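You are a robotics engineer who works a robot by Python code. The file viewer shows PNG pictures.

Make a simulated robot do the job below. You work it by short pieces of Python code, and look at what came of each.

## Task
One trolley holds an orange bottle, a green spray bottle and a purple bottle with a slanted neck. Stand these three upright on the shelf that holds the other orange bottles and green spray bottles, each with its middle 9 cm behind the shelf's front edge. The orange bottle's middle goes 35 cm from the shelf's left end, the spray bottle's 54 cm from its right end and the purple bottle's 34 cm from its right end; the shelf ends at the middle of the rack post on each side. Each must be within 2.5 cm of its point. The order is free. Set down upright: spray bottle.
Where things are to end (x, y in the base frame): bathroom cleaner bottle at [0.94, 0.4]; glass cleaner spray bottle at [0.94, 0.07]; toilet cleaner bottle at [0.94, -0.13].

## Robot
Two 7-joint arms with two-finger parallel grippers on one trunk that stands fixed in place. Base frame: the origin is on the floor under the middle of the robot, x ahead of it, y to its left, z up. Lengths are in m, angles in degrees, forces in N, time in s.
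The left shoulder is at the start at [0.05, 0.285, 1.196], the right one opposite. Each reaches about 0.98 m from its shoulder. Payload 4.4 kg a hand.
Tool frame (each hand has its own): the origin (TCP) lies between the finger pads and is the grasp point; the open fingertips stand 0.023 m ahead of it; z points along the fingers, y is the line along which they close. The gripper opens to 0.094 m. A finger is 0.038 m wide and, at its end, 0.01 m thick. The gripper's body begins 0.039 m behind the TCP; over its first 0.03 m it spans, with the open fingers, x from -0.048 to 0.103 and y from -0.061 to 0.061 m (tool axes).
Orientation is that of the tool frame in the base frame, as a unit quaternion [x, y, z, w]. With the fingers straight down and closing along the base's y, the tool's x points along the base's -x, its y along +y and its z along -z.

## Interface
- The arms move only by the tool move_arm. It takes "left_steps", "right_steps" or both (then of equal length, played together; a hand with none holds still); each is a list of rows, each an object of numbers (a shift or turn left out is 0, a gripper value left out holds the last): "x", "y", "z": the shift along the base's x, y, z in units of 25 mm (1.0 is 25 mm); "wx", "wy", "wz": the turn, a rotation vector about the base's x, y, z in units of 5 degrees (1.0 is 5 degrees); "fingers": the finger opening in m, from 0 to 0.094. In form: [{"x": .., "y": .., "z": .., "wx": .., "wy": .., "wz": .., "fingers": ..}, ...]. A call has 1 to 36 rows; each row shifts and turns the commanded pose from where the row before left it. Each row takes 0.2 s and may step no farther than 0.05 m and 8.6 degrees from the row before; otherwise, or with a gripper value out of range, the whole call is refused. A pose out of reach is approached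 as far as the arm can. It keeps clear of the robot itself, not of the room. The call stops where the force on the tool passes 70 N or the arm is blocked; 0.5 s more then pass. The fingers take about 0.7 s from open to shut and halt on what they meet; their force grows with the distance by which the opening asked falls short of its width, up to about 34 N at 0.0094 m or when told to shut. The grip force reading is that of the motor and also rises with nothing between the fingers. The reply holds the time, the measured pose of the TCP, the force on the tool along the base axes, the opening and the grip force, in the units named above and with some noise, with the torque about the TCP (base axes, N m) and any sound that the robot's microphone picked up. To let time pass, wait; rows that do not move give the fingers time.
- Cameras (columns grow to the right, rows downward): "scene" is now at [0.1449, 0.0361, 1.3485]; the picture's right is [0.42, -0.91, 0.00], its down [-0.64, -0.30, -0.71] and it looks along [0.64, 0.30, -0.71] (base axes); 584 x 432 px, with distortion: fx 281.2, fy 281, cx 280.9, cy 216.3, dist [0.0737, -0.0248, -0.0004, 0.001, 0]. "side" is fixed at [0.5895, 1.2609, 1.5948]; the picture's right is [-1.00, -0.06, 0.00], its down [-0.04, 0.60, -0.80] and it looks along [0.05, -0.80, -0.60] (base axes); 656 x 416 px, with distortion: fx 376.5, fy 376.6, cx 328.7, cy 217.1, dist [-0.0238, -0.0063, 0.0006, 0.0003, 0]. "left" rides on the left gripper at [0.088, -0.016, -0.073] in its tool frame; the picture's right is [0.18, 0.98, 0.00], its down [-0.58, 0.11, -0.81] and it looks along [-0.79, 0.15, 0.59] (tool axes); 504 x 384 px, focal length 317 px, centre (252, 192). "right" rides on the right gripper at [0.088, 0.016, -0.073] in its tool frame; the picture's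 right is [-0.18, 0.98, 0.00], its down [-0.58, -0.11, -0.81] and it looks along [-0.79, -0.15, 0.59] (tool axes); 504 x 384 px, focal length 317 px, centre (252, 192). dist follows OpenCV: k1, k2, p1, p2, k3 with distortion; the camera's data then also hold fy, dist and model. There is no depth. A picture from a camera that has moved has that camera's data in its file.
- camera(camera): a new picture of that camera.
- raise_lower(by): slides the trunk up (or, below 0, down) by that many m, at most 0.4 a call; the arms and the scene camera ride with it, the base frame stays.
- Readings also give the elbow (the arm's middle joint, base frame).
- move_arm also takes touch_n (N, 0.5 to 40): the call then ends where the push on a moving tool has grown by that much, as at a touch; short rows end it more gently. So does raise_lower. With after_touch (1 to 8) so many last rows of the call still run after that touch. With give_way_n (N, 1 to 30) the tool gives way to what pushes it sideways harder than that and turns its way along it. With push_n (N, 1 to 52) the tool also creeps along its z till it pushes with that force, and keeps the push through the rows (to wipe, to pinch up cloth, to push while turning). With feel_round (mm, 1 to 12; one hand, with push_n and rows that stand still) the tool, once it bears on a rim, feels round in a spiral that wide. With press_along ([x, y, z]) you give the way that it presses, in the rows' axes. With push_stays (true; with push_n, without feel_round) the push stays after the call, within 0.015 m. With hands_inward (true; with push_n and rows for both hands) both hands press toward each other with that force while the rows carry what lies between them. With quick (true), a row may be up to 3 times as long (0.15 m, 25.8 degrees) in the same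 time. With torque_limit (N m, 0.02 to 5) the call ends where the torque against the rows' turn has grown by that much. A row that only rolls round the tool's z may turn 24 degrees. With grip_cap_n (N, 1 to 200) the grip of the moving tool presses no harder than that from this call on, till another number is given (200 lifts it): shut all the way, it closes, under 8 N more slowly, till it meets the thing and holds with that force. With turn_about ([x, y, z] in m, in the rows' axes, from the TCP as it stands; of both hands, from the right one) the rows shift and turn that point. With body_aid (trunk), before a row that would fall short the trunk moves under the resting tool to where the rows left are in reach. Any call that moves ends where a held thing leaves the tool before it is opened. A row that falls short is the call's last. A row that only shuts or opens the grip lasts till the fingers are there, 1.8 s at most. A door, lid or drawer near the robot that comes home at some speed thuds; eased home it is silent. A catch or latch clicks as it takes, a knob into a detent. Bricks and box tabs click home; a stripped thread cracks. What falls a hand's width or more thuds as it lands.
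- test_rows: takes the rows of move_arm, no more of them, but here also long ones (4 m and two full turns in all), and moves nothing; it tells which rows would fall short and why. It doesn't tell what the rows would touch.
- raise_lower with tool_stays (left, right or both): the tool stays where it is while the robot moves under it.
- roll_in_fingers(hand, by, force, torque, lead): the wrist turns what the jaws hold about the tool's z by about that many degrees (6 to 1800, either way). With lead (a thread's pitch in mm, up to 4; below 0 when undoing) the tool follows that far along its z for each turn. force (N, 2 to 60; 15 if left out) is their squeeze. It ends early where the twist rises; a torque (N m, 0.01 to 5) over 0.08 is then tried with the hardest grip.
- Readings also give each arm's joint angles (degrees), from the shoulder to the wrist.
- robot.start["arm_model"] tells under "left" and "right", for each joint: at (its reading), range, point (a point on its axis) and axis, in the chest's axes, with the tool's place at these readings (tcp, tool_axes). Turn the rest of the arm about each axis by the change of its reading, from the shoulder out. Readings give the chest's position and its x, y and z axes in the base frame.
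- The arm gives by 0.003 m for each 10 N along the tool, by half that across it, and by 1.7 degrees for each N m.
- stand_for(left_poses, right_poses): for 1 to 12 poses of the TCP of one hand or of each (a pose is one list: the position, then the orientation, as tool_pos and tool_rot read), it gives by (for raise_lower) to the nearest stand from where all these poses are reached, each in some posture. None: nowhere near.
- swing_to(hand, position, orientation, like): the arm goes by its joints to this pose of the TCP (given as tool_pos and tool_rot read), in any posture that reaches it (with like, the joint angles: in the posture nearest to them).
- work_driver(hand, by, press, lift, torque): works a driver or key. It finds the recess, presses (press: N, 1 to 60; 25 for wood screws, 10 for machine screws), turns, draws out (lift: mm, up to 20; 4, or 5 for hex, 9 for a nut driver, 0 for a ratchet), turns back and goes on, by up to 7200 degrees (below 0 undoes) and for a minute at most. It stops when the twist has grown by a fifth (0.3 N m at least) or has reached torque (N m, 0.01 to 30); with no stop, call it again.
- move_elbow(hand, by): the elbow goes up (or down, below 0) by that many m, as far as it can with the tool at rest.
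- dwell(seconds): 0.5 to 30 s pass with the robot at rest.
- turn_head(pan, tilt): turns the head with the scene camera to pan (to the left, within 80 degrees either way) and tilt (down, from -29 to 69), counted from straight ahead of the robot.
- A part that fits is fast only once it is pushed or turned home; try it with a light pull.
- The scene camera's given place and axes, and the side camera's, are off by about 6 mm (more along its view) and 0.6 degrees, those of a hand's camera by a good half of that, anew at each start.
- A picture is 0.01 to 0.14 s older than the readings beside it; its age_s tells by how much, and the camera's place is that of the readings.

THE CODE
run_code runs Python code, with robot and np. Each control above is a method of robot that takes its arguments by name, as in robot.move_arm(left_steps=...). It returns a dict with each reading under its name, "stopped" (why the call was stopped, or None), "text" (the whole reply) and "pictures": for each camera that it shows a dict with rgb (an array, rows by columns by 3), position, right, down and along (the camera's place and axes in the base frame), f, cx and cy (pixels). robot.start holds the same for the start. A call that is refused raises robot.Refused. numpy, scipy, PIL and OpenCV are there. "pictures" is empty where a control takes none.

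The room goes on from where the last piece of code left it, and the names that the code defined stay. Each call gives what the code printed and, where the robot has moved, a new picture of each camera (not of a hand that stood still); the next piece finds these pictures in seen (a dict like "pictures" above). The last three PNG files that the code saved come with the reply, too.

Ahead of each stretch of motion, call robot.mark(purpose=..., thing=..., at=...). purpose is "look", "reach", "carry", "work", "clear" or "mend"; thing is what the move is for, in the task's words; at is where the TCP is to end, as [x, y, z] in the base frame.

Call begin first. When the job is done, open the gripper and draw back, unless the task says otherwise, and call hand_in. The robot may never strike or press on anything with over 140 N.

Request:
begin()

```text
The code runs in /workdir/runs/start0.
time: 0.0
left_tool_pos: [0.4572, 0.4909, 1.2471]
left_tool_rot: [0.0, 1.0, 0.0, 0.0]
left_contact_force: [0.9, 0.7, -0.2]
left_moment: [-0.06, -0.03, -0.01]
left_grip_width: 0.0942
left_grasp_force: 0.1
left_joint angles: [-7.4, 116.8, 20.9, 109.9, 119.1, -91.8, 27.1]
left_elbow: [0.0942, 0.6569, 1.3871]
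right_tool_pos: [0.5106, -0.0125, 1.2243]
right_tool_rot: [-0.001, 1.0, 0.0, 0.0]
right_contact_force: [0.1, 0.5, -1.2]
right_moment: [0.03, 0.0, 0.01]
right_grip_width: 0.0939
right_grasp_force: 0.0
right_joint angles: [93.9, 15.3, -67.7, 98.0, -82.6, 112.5, -95.1]
right_elbow: [0.4589, -0.3813, 1.2298]
trunk travel left (down, up): [-0.275, 0.288]
chest position: [0.0004, 0.0022, 1.1963]
chest axes: [[1.0, 0.0, 0.0], [0.0, 1.0, 0.0], [0.0, 0.0, 1.0]]
head pan, tilt: [25.0, 45.0]
at 0 s; pictures: scene, right, left, side
```

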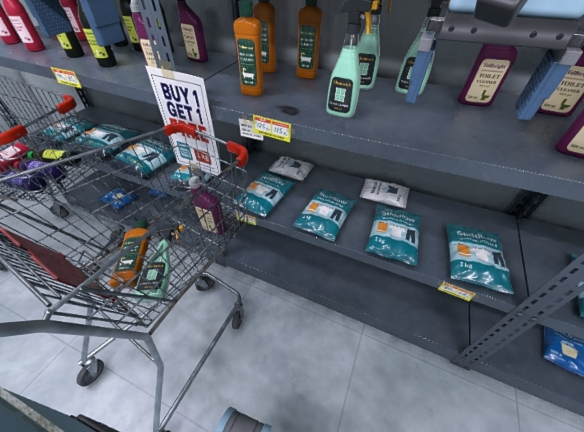

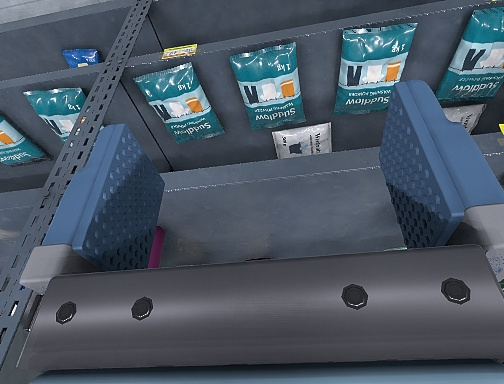

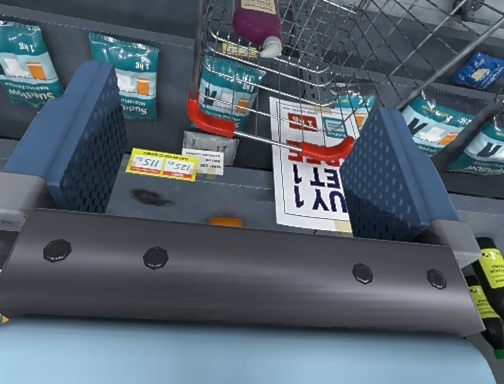

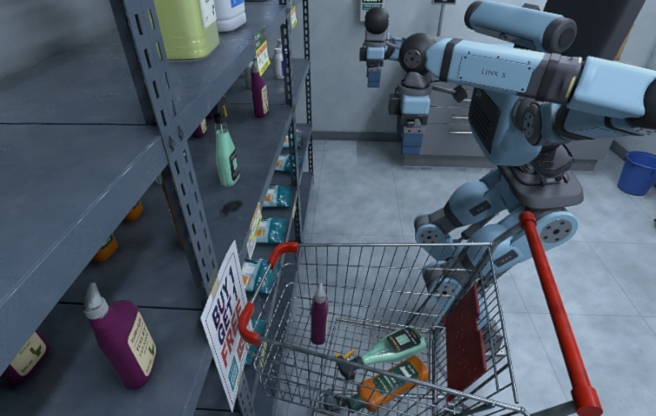

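```python
from PIL import Image
import cv2
S=robot.start
print(S.keys())
for k,v in S['pictures'].items():
    print(k,{a:(b if a!='rgb' else b.shape) for a,b in v.items()})
print(S['arm_model'])
def up(p,name,box=None,s=3):
    im=Image.fromarray(p['rgb'])
    if box: im=im.crop(box)
    im=im.resize((int(im.width*s),int(im.height*s)),Image.LANCZOS); im.save(name)
up(S['pictures']['scene'],'a.png',None,2.6)
up(S['pictures']['side'],'b.png',None,2.4)
```

```text
dict_keys(['stopped', 'text', 'time', 'left_tool_pos', 'left_tool_rot', 'left_contact_force', 'left_moment', 'left_grip_width', 'left_grasp_force', 'left_joint angles', 'left_elbow', 'right_tool_pos', 'right_tool_rot', 'right_contact_force', 'right_moment', 'right_grip_width', 'right_grasp_force', 'right_joint angles', 'right_elbow', 'trunk travel left (down, up)', 'chest position', 'chest axes', 'head pan, tilt', 'pictures', 'arm_model'])
scene {'position': array([0.1449, 0.0361, 1.3485]), 'right': array([ 0.4218, -0.9067,  0.    ]), 'down': array([-0.6409, -0.2982, -0.7073]), 'along': array([ 0.6413,  0.2984, -0.7069]), 'f': 281.2, 'cx': 280.9, 'cy': 216.3, 'fy': 281.0, 'dist': array([ 0.0737, -0.0248, -0.0004,  0.001 ,  0.    ]), 'model': 'radial', 'age_s': 0.056, 'rgb': (432, 584, 3)}
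right {'position': array([0.4243, 0.0045, 1.2963]), 'right': array([ 1.830e-01,  9.831e-01, -5.000e-04]), 'down': array([ 0.5801, -0.1076,  0.8073]), 'along': array([ 0.7937, -0.148 , -0.59  ]), 'f': 317.4, 'cx': 252.0, 'cy': 192.0, 'age_s': 0.023, 'rgb': (384, 504, 3)}
left {'position': array([0.3696, 0.475 , 1.3187]), 'right': array([-1.842e-01,  9.828e-01,  4.000e-04]), 'down': array([0.5817, 0.1087, 0.8061]), 'along': array([ 0.7922,  0.1487, -0.5919]), 'f': 317.4, 'cx': 252.0, 'cy': 192.0, 'age_s': 0.044, 'rgb': (384, 504, 3)}
side {'position': array([0.5895, 1.2609, 1.5948]), 'right': array([-0.9982, -0.0596,  0.    ]), 'down': array([-0.0358,  0.5994, -0.7996]), 'along': array([ 0.0476, -0.7982, -0.6005]), 'f': 376.5, 'cx': 328.7, 'cy': 217.1, 'fy': 376.6, 'dist': array([-0.0238, -0.0063,  0.0006,  0.0003,  0.    ]), 'model': 'radial', 'age_s': 0.054, 'rgb': (416, 656, 3)}
{'left': {'at': [-7.4, 116.78, 20.88, 109.9, 119.11, -91.81, 27.12], 'range': [[-66.0, 170.0], [-23.0, 147.0], [-147.0, 147.0], [2.0, 144.0], [-164.0, 164.0], [-115.0, 115.0], [-172.0, 172.0]], 'point': [[0.05, 0.2094, 0.0], [0.05, 0.285, 0.0], [0.0573, 0.3975, 0.0563], [0.0937, 0.6567, 0.1916], [0.2153, 0.6142, 0.2053], [0.4574, 0.4905, 0.2139], [0.4574, 0.4905, 0.1589]], 'axis': [[0.0, -1.0, 0.0], [0.9917, 0.0, -0.1288], [-0.058, -0.8928, -0.4468], [0.246, 0.4209, -0.8731], [-0.89, 0.4548, -0.0315], [-0.4551, -0.8905, -0.0004], [-0.0001, -0.0004, 1.0]], 'slides': [False, False, False, False, False, False, False], 'tcp': [0.4574, 0.4906, 0.0519], 'tool_axes': [[-1.0, -0.001, -0.0001], [-0.001, 1.0, 0.0004], [0.0001, 0.0004, -1.0]]}, 'right': {'at': [93.87, 15.31, -67.67, 98.01, -82.57, 112.5, -95.09], 'range': [[-66.0, 170.0], [-23.0, 147.0], [-147.0, 147.0], [2.0, 144.0], [-164.0, 164.0], [-115.0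, 115.0], [-172.0, 172.0]], 'point': [[0.05, -0.2094, 0.0], [0.05, -0.285, 0.0], [0.1713, -0.3183, 0.0082], [0.4585, -0.3781, 0.0352], [0.4887, -0.263, 0.0866], [0.5109, -0.0127, 0.1907], [0.5109, -0.0127, 0.1357]], 'axis': [[0.0, -1.0, 0.0], [0.0675, 0.0, -0.9977], [0.9623, -0.2641, 0.0651], [-0.1625, -0.3664, 0.9162], [0.0819, 0.9203, 0.3826], [-0.9961, 0.0886, -0.0001], [0.0001, -0.0001, -1.0]], 'slides': [False, False, False, False, False, False, False], 'tcp': [0.511, -0.0127, 0.0287], 'tool_axes': [[-1.0, 0.0, -0.0001], [0.0, 1.0, -0.0001], [0.0001, -0.0001, -1.0]]}}
at 0 s; pictures: a.png, b.png
```

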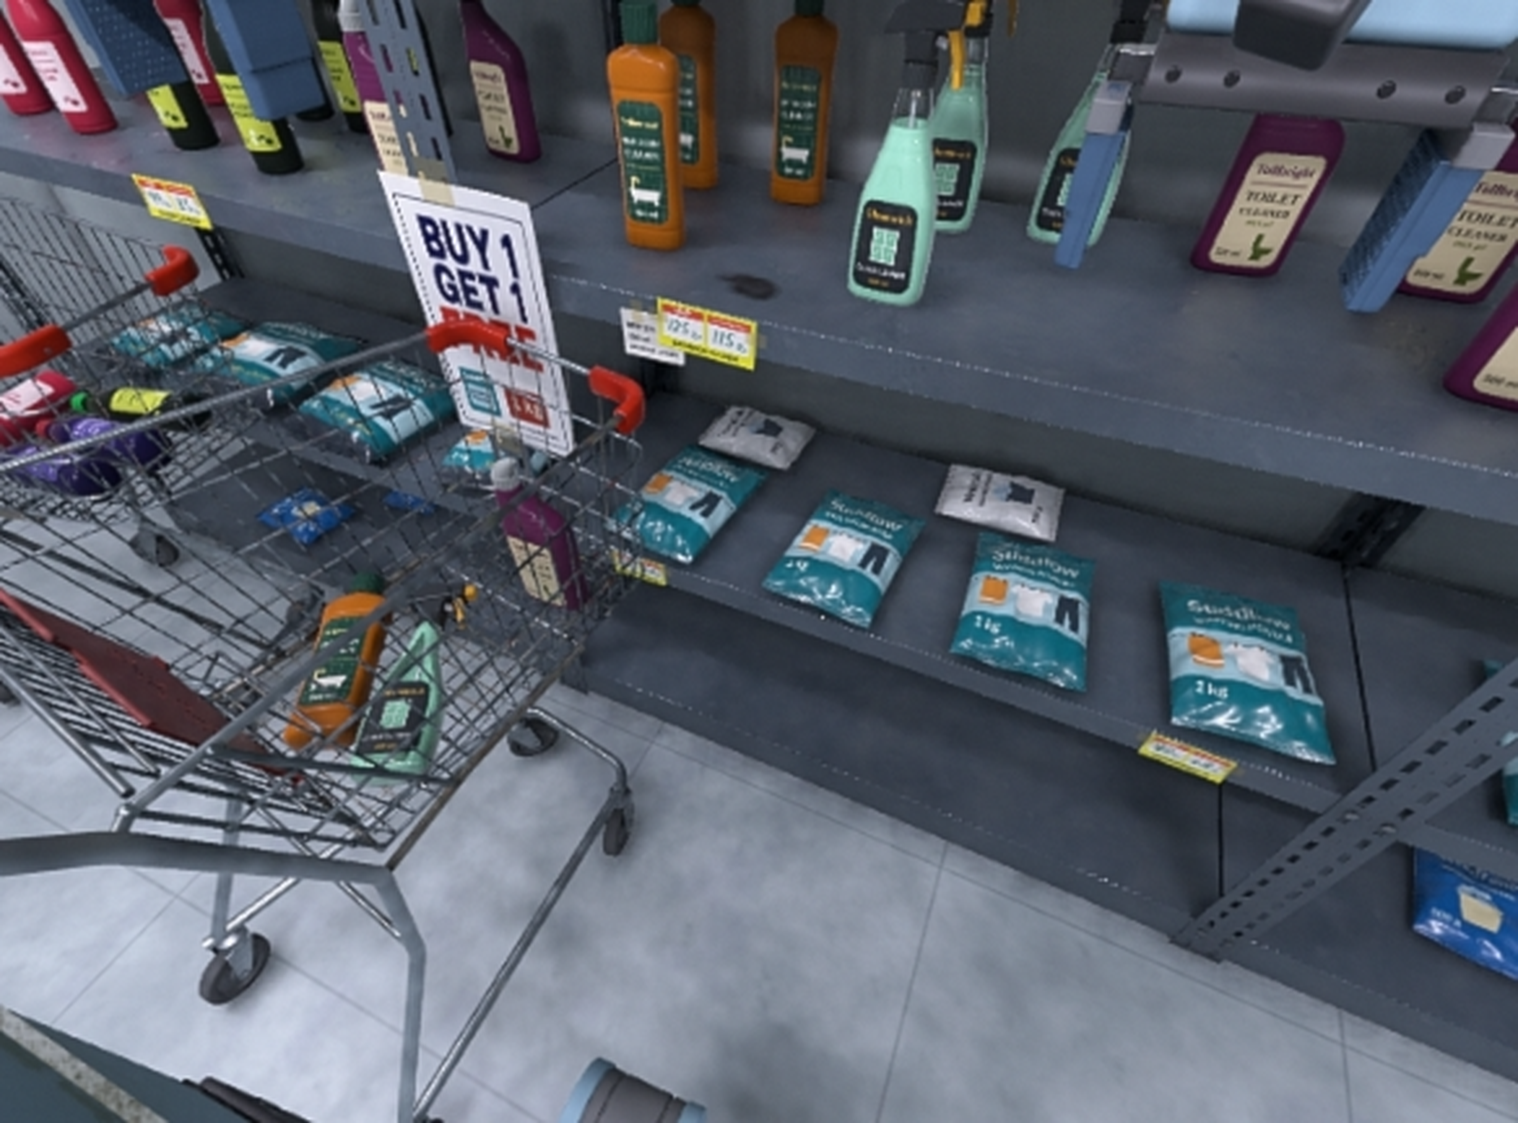

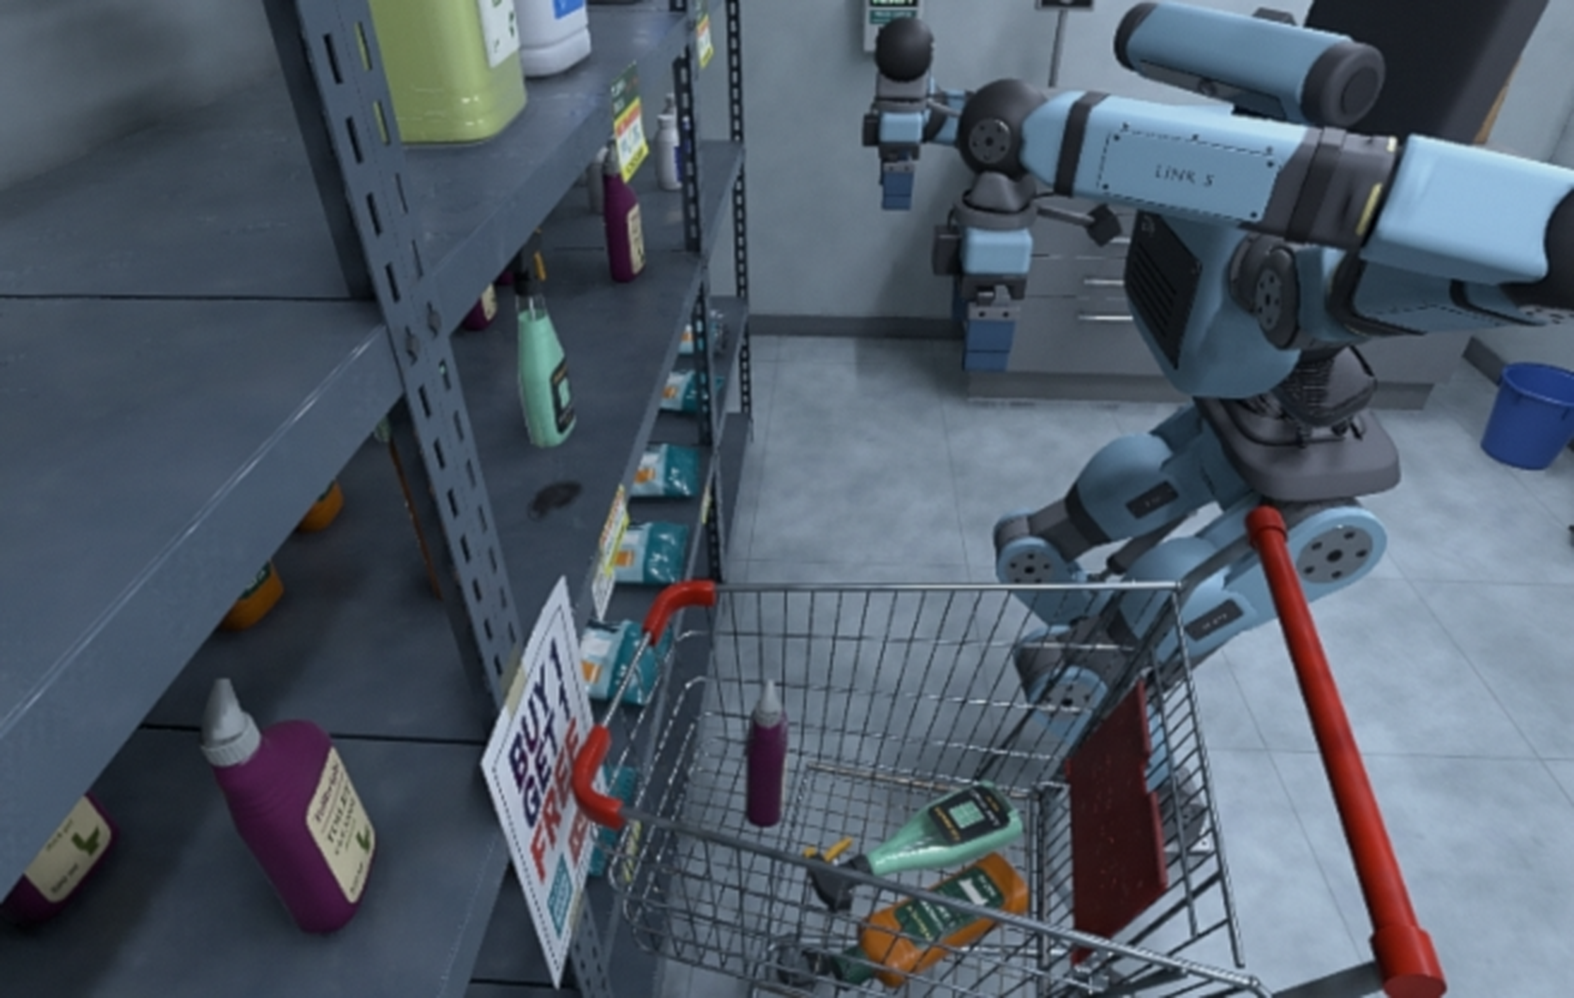

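```python
from scipy.spatial.transform import Rotation as Rot
from PIL import ImageDraw
def KD(p):
    K=np.array([[p['f'],0,p['cx']],[0,p.get('fy',p['f']),p['cy']],[0,0,1.]])
    return K,np.array(p.get('dist',np.zeros(5)),float)
def RM(p):
    M=np.array([p['right'],p['down'],p['along']]); U,_,Vt=np.linalg.svd(M); return U@Vt
def ray(p,uv):
    K,D=KD(p); n=cv2.undistortPoints(np.array([[uv]],float),K,D)[0,0]
    d=RM(p).T@np.array([n[0],n[1],1]); return np.array(p['position']),d/np.linalg.norm(d)
def proj(p,X):
    K,D=KD(p); X=np.atleast_2d(np.array(X,float)); c=(X-p['position'])@RM(p).T
    return cv2.projectPoints(c,np.zeros(3),np.zeros(3),K,D)[0][:,0]
def onpl(p,uv,ax,val):
    o,d=ray(p,uv); return o+d*(val-o[ax])/d[ax]
def tri(*obs):
    A=np.zeros((3,3));b=np.zeros(3);rs=[]
    for p,uv in obs:
        o,d=ray(p,uv); M=np.eye(3)-np.outer(d,d);A+=M;b+=M@o;rs.append((o,M))
    X=np.linalg.solve(A,b); return X.round(4),[round(float(np.linalg.norm(M@(X-o))),4) for o,M in rs]
def zoom(p,name,box,s=6,pts=None,g=10,gam=0.8):
    a=(255*(p['rgb']/255.)**gam).astype(np.uint8)
    im=Image.fromarray(a).crop(box); im=im.resize((int(im.width*s),int(im.height*s)),Image.BICUBIC)
    d=ImageDraw.Draw(im)
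    for u in range((box[0]//g+1)*g,box[2],g):
        x=(u+.5-box[0])*s; d.line([x,0,x,8],fill='yellow'); d.text((x-8,9),str(u),fill='yellow')
    for v in range((box[1]//g+1)*g,box[3],g):
        y=(v+.5-box[1])*s; d.line([0,y,8,y],fill='yellow'); d.text((10,y-5),str(v),fill='yellow')
    if pts is not None:
        for u,v in pts:
            x=(u+.5-box[0])*s;y=(v+.5-box[1])*s; d.ellipse([x-2.5,y-2.5,x+2.5,y+2.5],outline='red',fill='cyan')
    im.save(name)
P0=S['pictures']; sc=P0['scene']; sd=P0['side']; lf=P0['left']
zoom(sc,'a.png',(90,110,260,320),6)
zoom(sd,'b.png',(230,226,490,416),6)
zoom(lf,'c.png',(130,0,400,240),5)
```

```text
at 0 s; pictures: a.png, b.png, c.png
```

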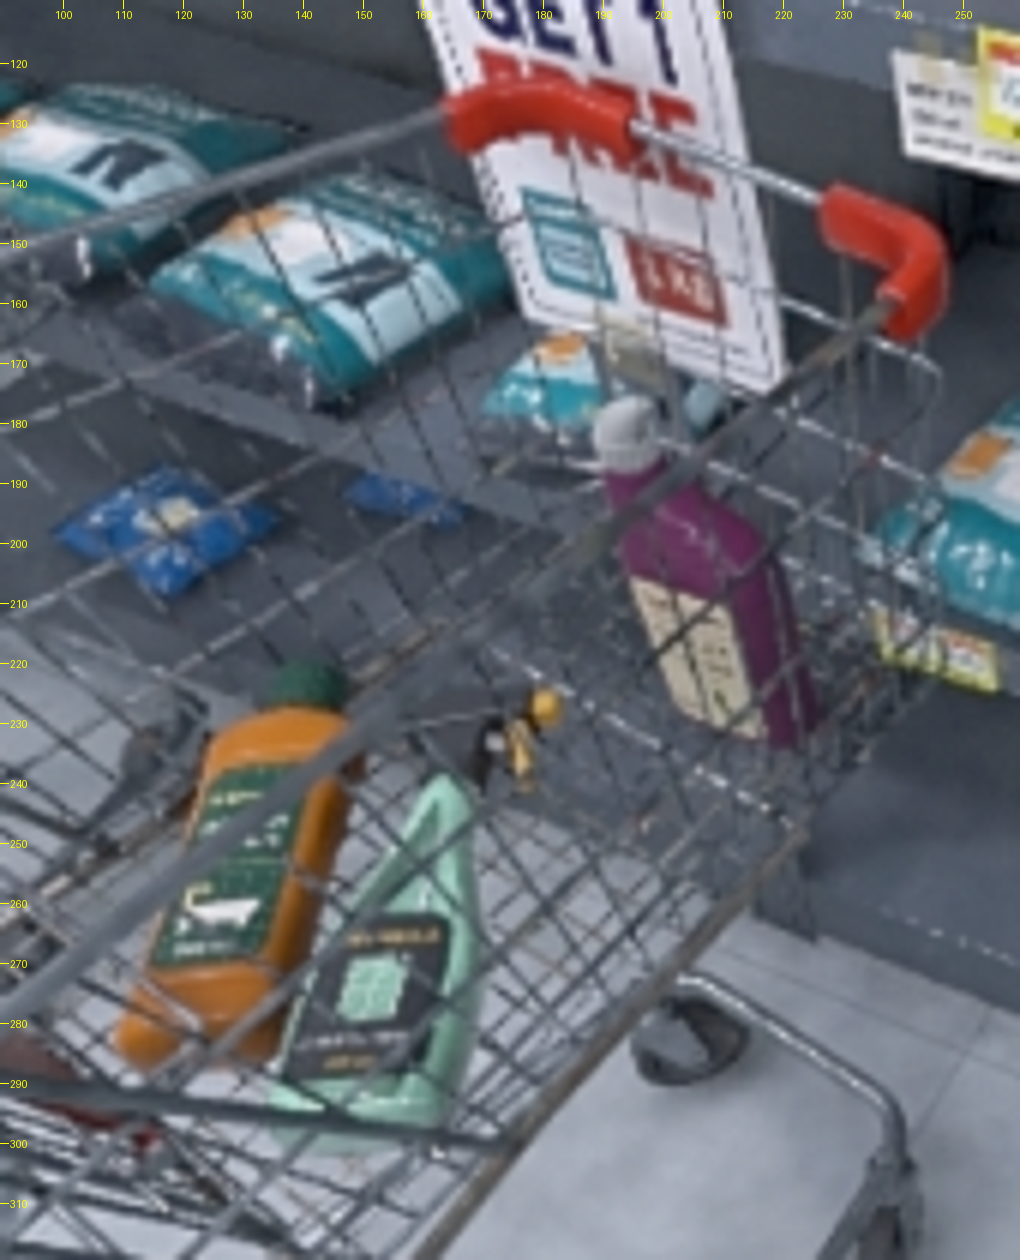

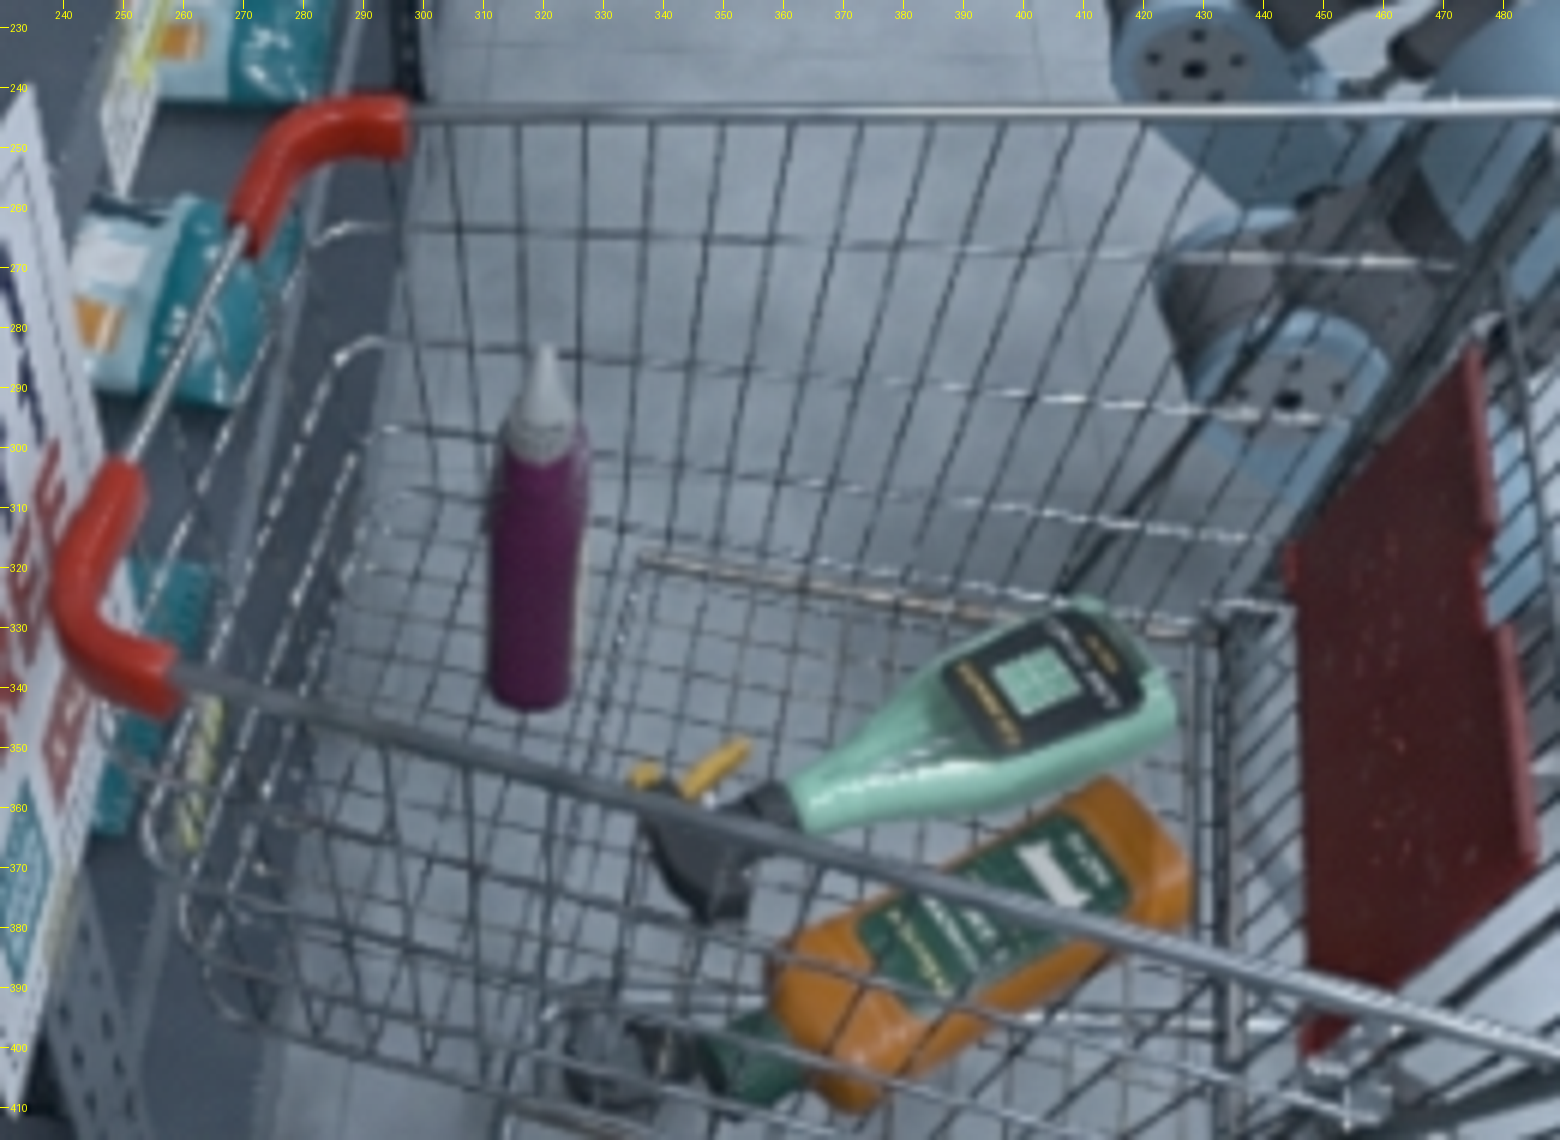

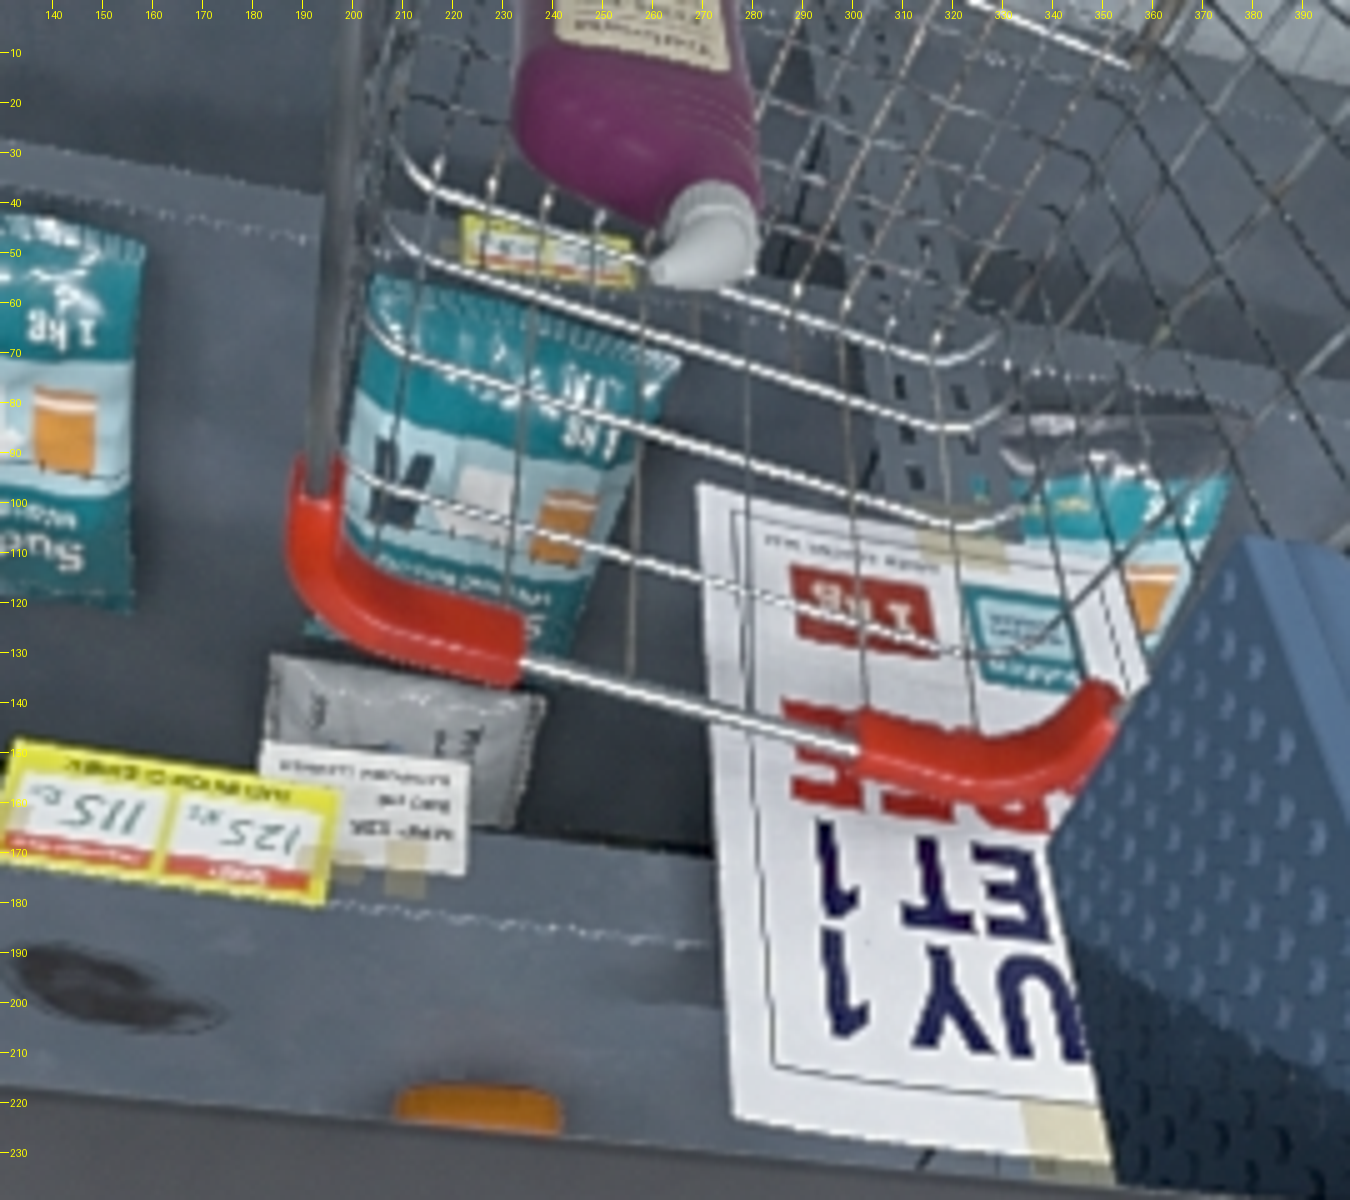

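```python
print('purple tip',tri((sc,(196,176.5)),(sd,(320.5,283)),(lf,(260.5,53.5))), tri((sd,(320.5,283)),(lf,(260.5,53.5))))
print('red R side end',tri((sc,(238,160)),(sd,(298,244.5)),(lf,(193,95))))
print('red R front end',tri((sc,(226.5,143)),(sd,(269.5,263.5)),(lf,(233.5,131.5))))
print('red L front end',tri((sc,(195,131)),(sd,(250.5,302)),(lf,(301,149))))
print('red L side end',tri((sc,(164,128)),(sd,(258.5,337)),(lf,(351,139))))
print('nozzle',tri((sc,(180.5,227.5)),(sd,(337,354.5))))
print('trigger tip',tri((sc,(177.5,240.5)),(sd,(354,349.5))))
print('spray icon',tri((sc,(151.5,274)),(sd,(402,339.5))))
print('spray neck',tri((sc,(165,241)),(sd,(362,359.5))))
print('orange tub',tri((sc,(126.5,261.5)),(sd,(405.5,371))))
print('orange cap',tri((sc,(141,223)),(sd,(354,402))))
print('stain',tri((sc,(288.5,110)),(sd,(231.5,207.5)),(lf,(148,197.5))))
zoom(sc,'a.png',(200,0,460,160),6)
zoom(sd,'b.png',(130,0,330,260),5)
zoom(sc,'c.png',(380,0,584,200),6)
```

```text
purple tip (array([0.651 , 0.5464, 0.8336]), [0.0063, 0.0042, 0.0082]) (array([0.653 , 0.5413, 0.8225]), [0.0027, 0.0027])
red R side end (array([0.7231, 0.4423, 0.8766]), [0.0067, 0.0045, 0.0095])
red R front end (array([0.7918, 0.523 , 0.8751]), [0.0072, 0.0043, 0.0094])
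red L front end (array([0.8139, 0.6613, 0.8743]), [0.0055, 0.0037, 0.0077])
red L side end (array([0.7748, 0.7553, 0.8737]), [0.012, 0.0042, 0.0133])
nozzle (array([0.6029, 0.6324, 0.6274]), [0.0002, 0.0002])
trigger tip (array([0.5545, 0.6083, 0.621 ]), [0.0007, 0.0007])
spray icon (array([0.4128, 0.5784, 0.6383]), [0.0002, 0.0002])
spray neck (array([0.5327, 0.6415, 0.6246]), [0.0018, 0.0018])
orange tub (array([0.4145, 0.6788, 0.6381]), [0.0019, 0.0019])
orange cap (array([0.5571, 0.768 , 0.6297]), [0.0043, 0.0043])
stain (array([0.9276, 0.3715, 0.9527]), [0.0083, 0.0044, 0.0093])
at 0 s; pictures: a.png, b.png, c.png
```

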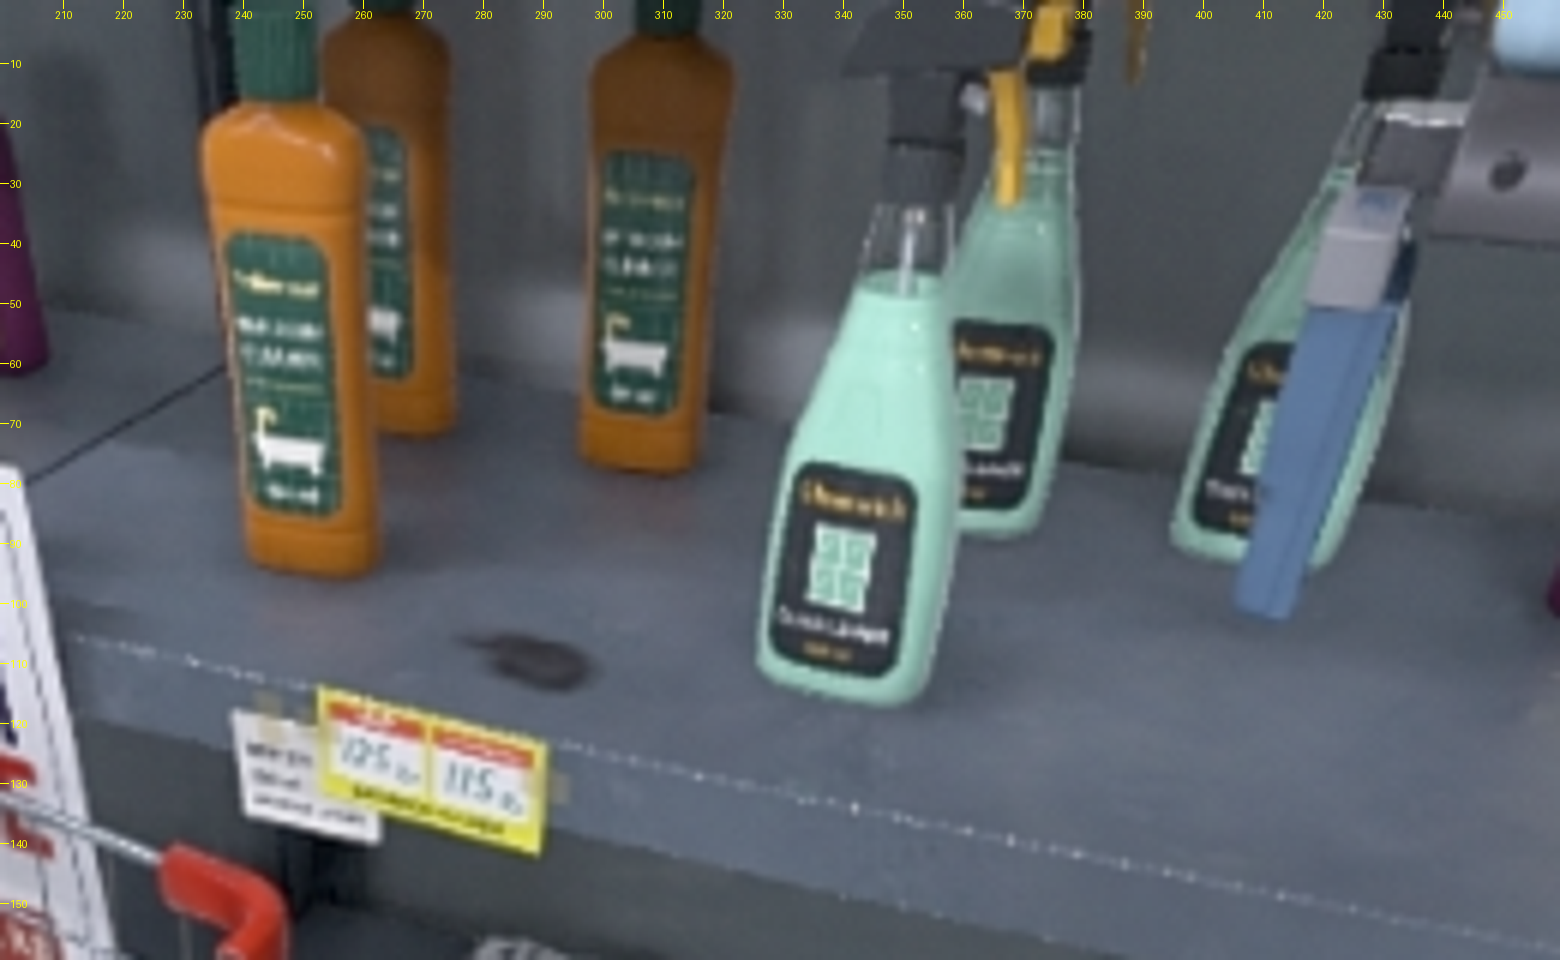

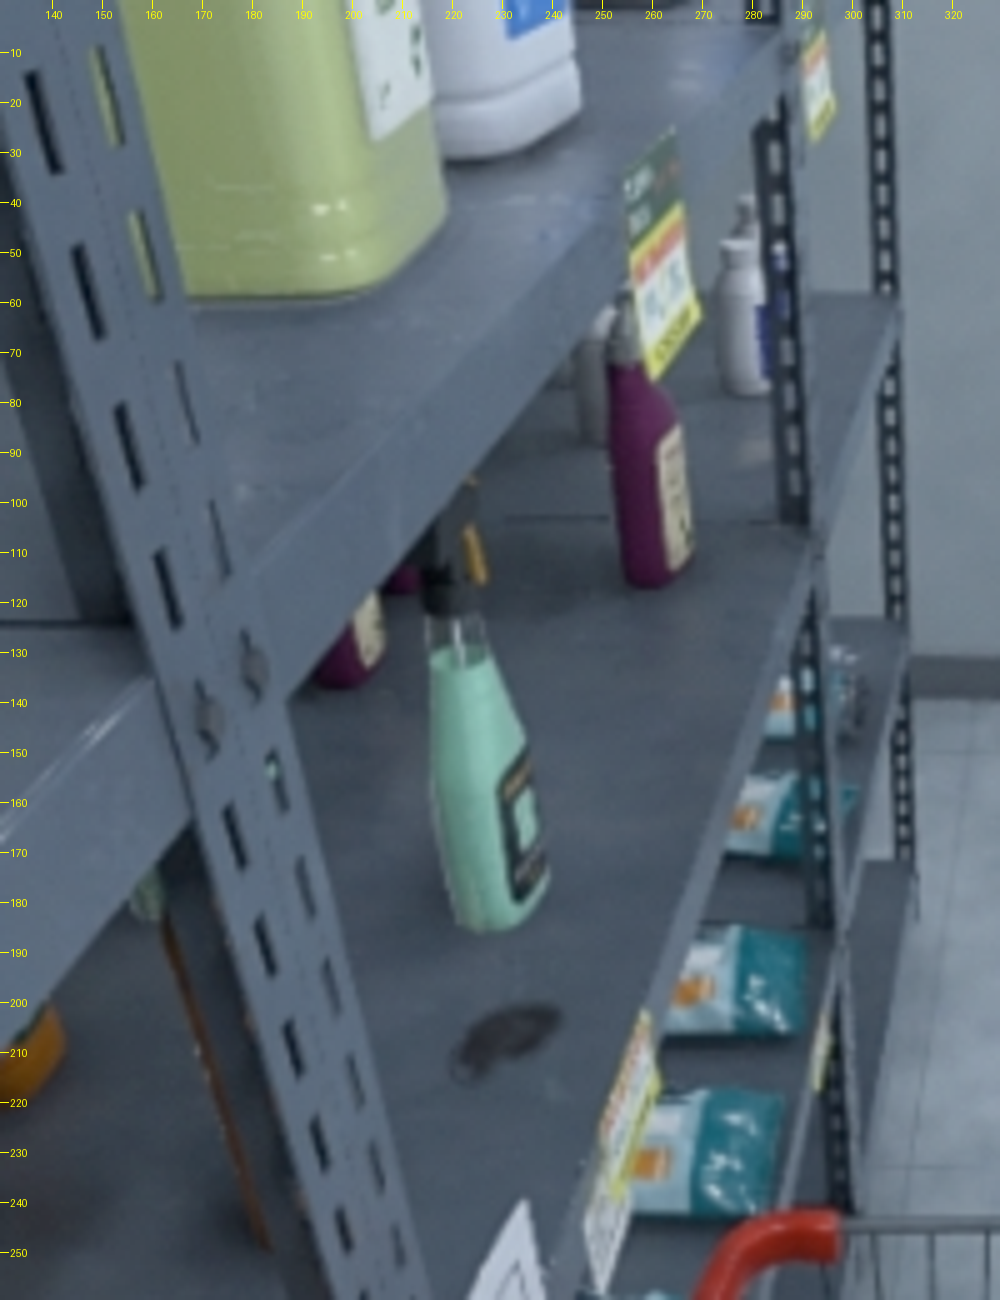

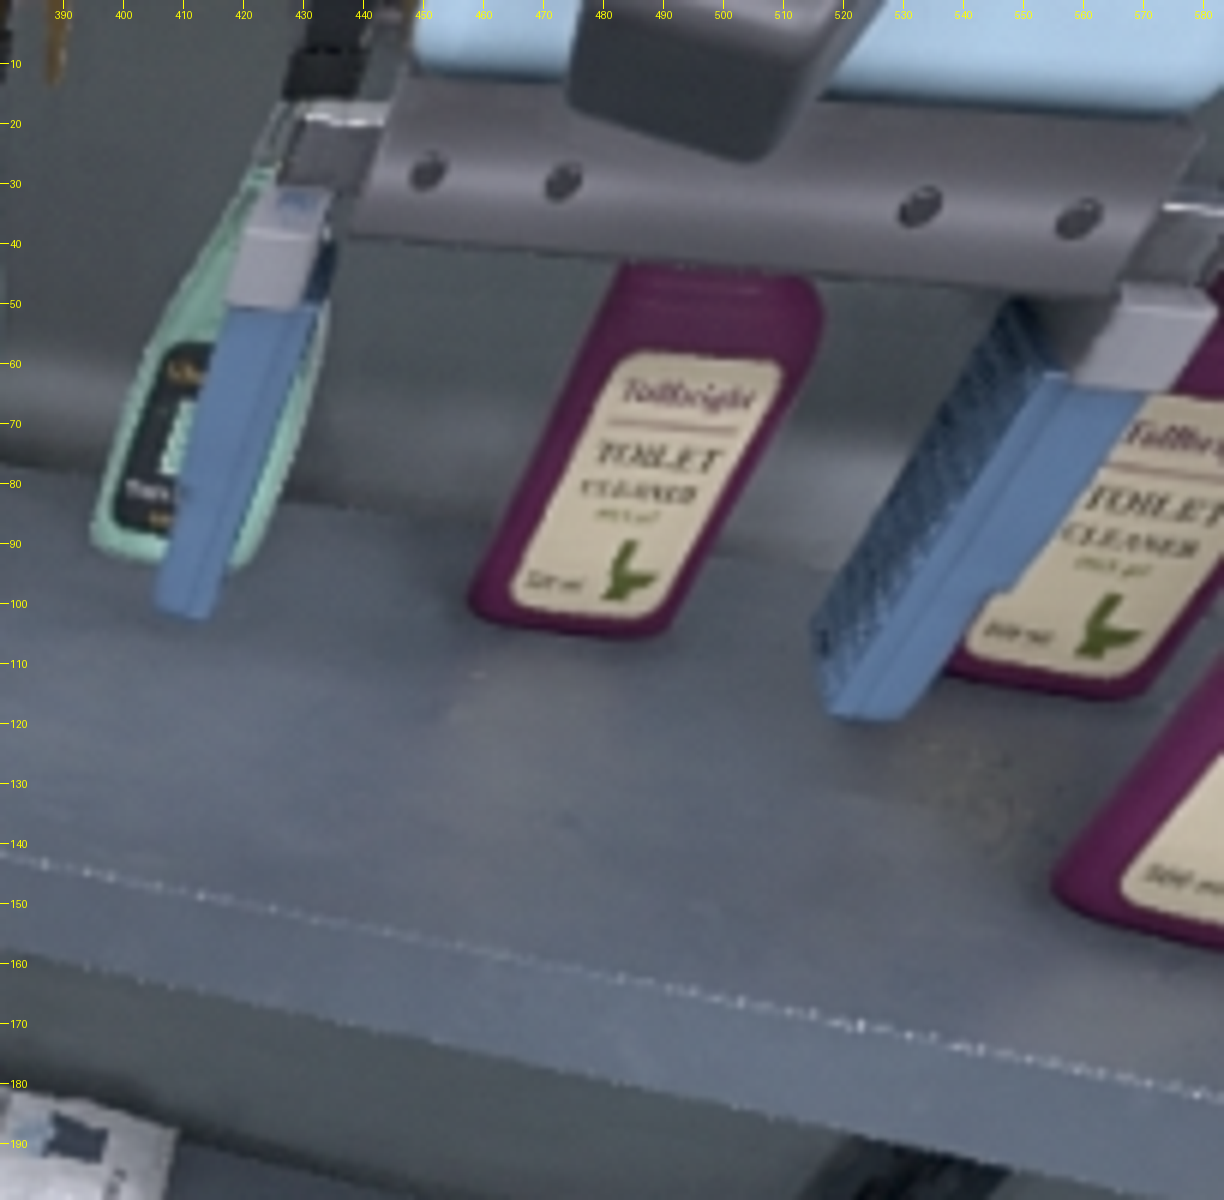

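```python
rt=P0['right']
zoom(rt,'a.png',(40,0,504,260),3.4,g=20)
zoom(sc,'b.png',(220,140,584,380),4.4,g=20)
zoom(sd,'c.png',(340,0,500,170),7)
```

```text
at 0 s; pictures: a.png, b.png, c.png
```

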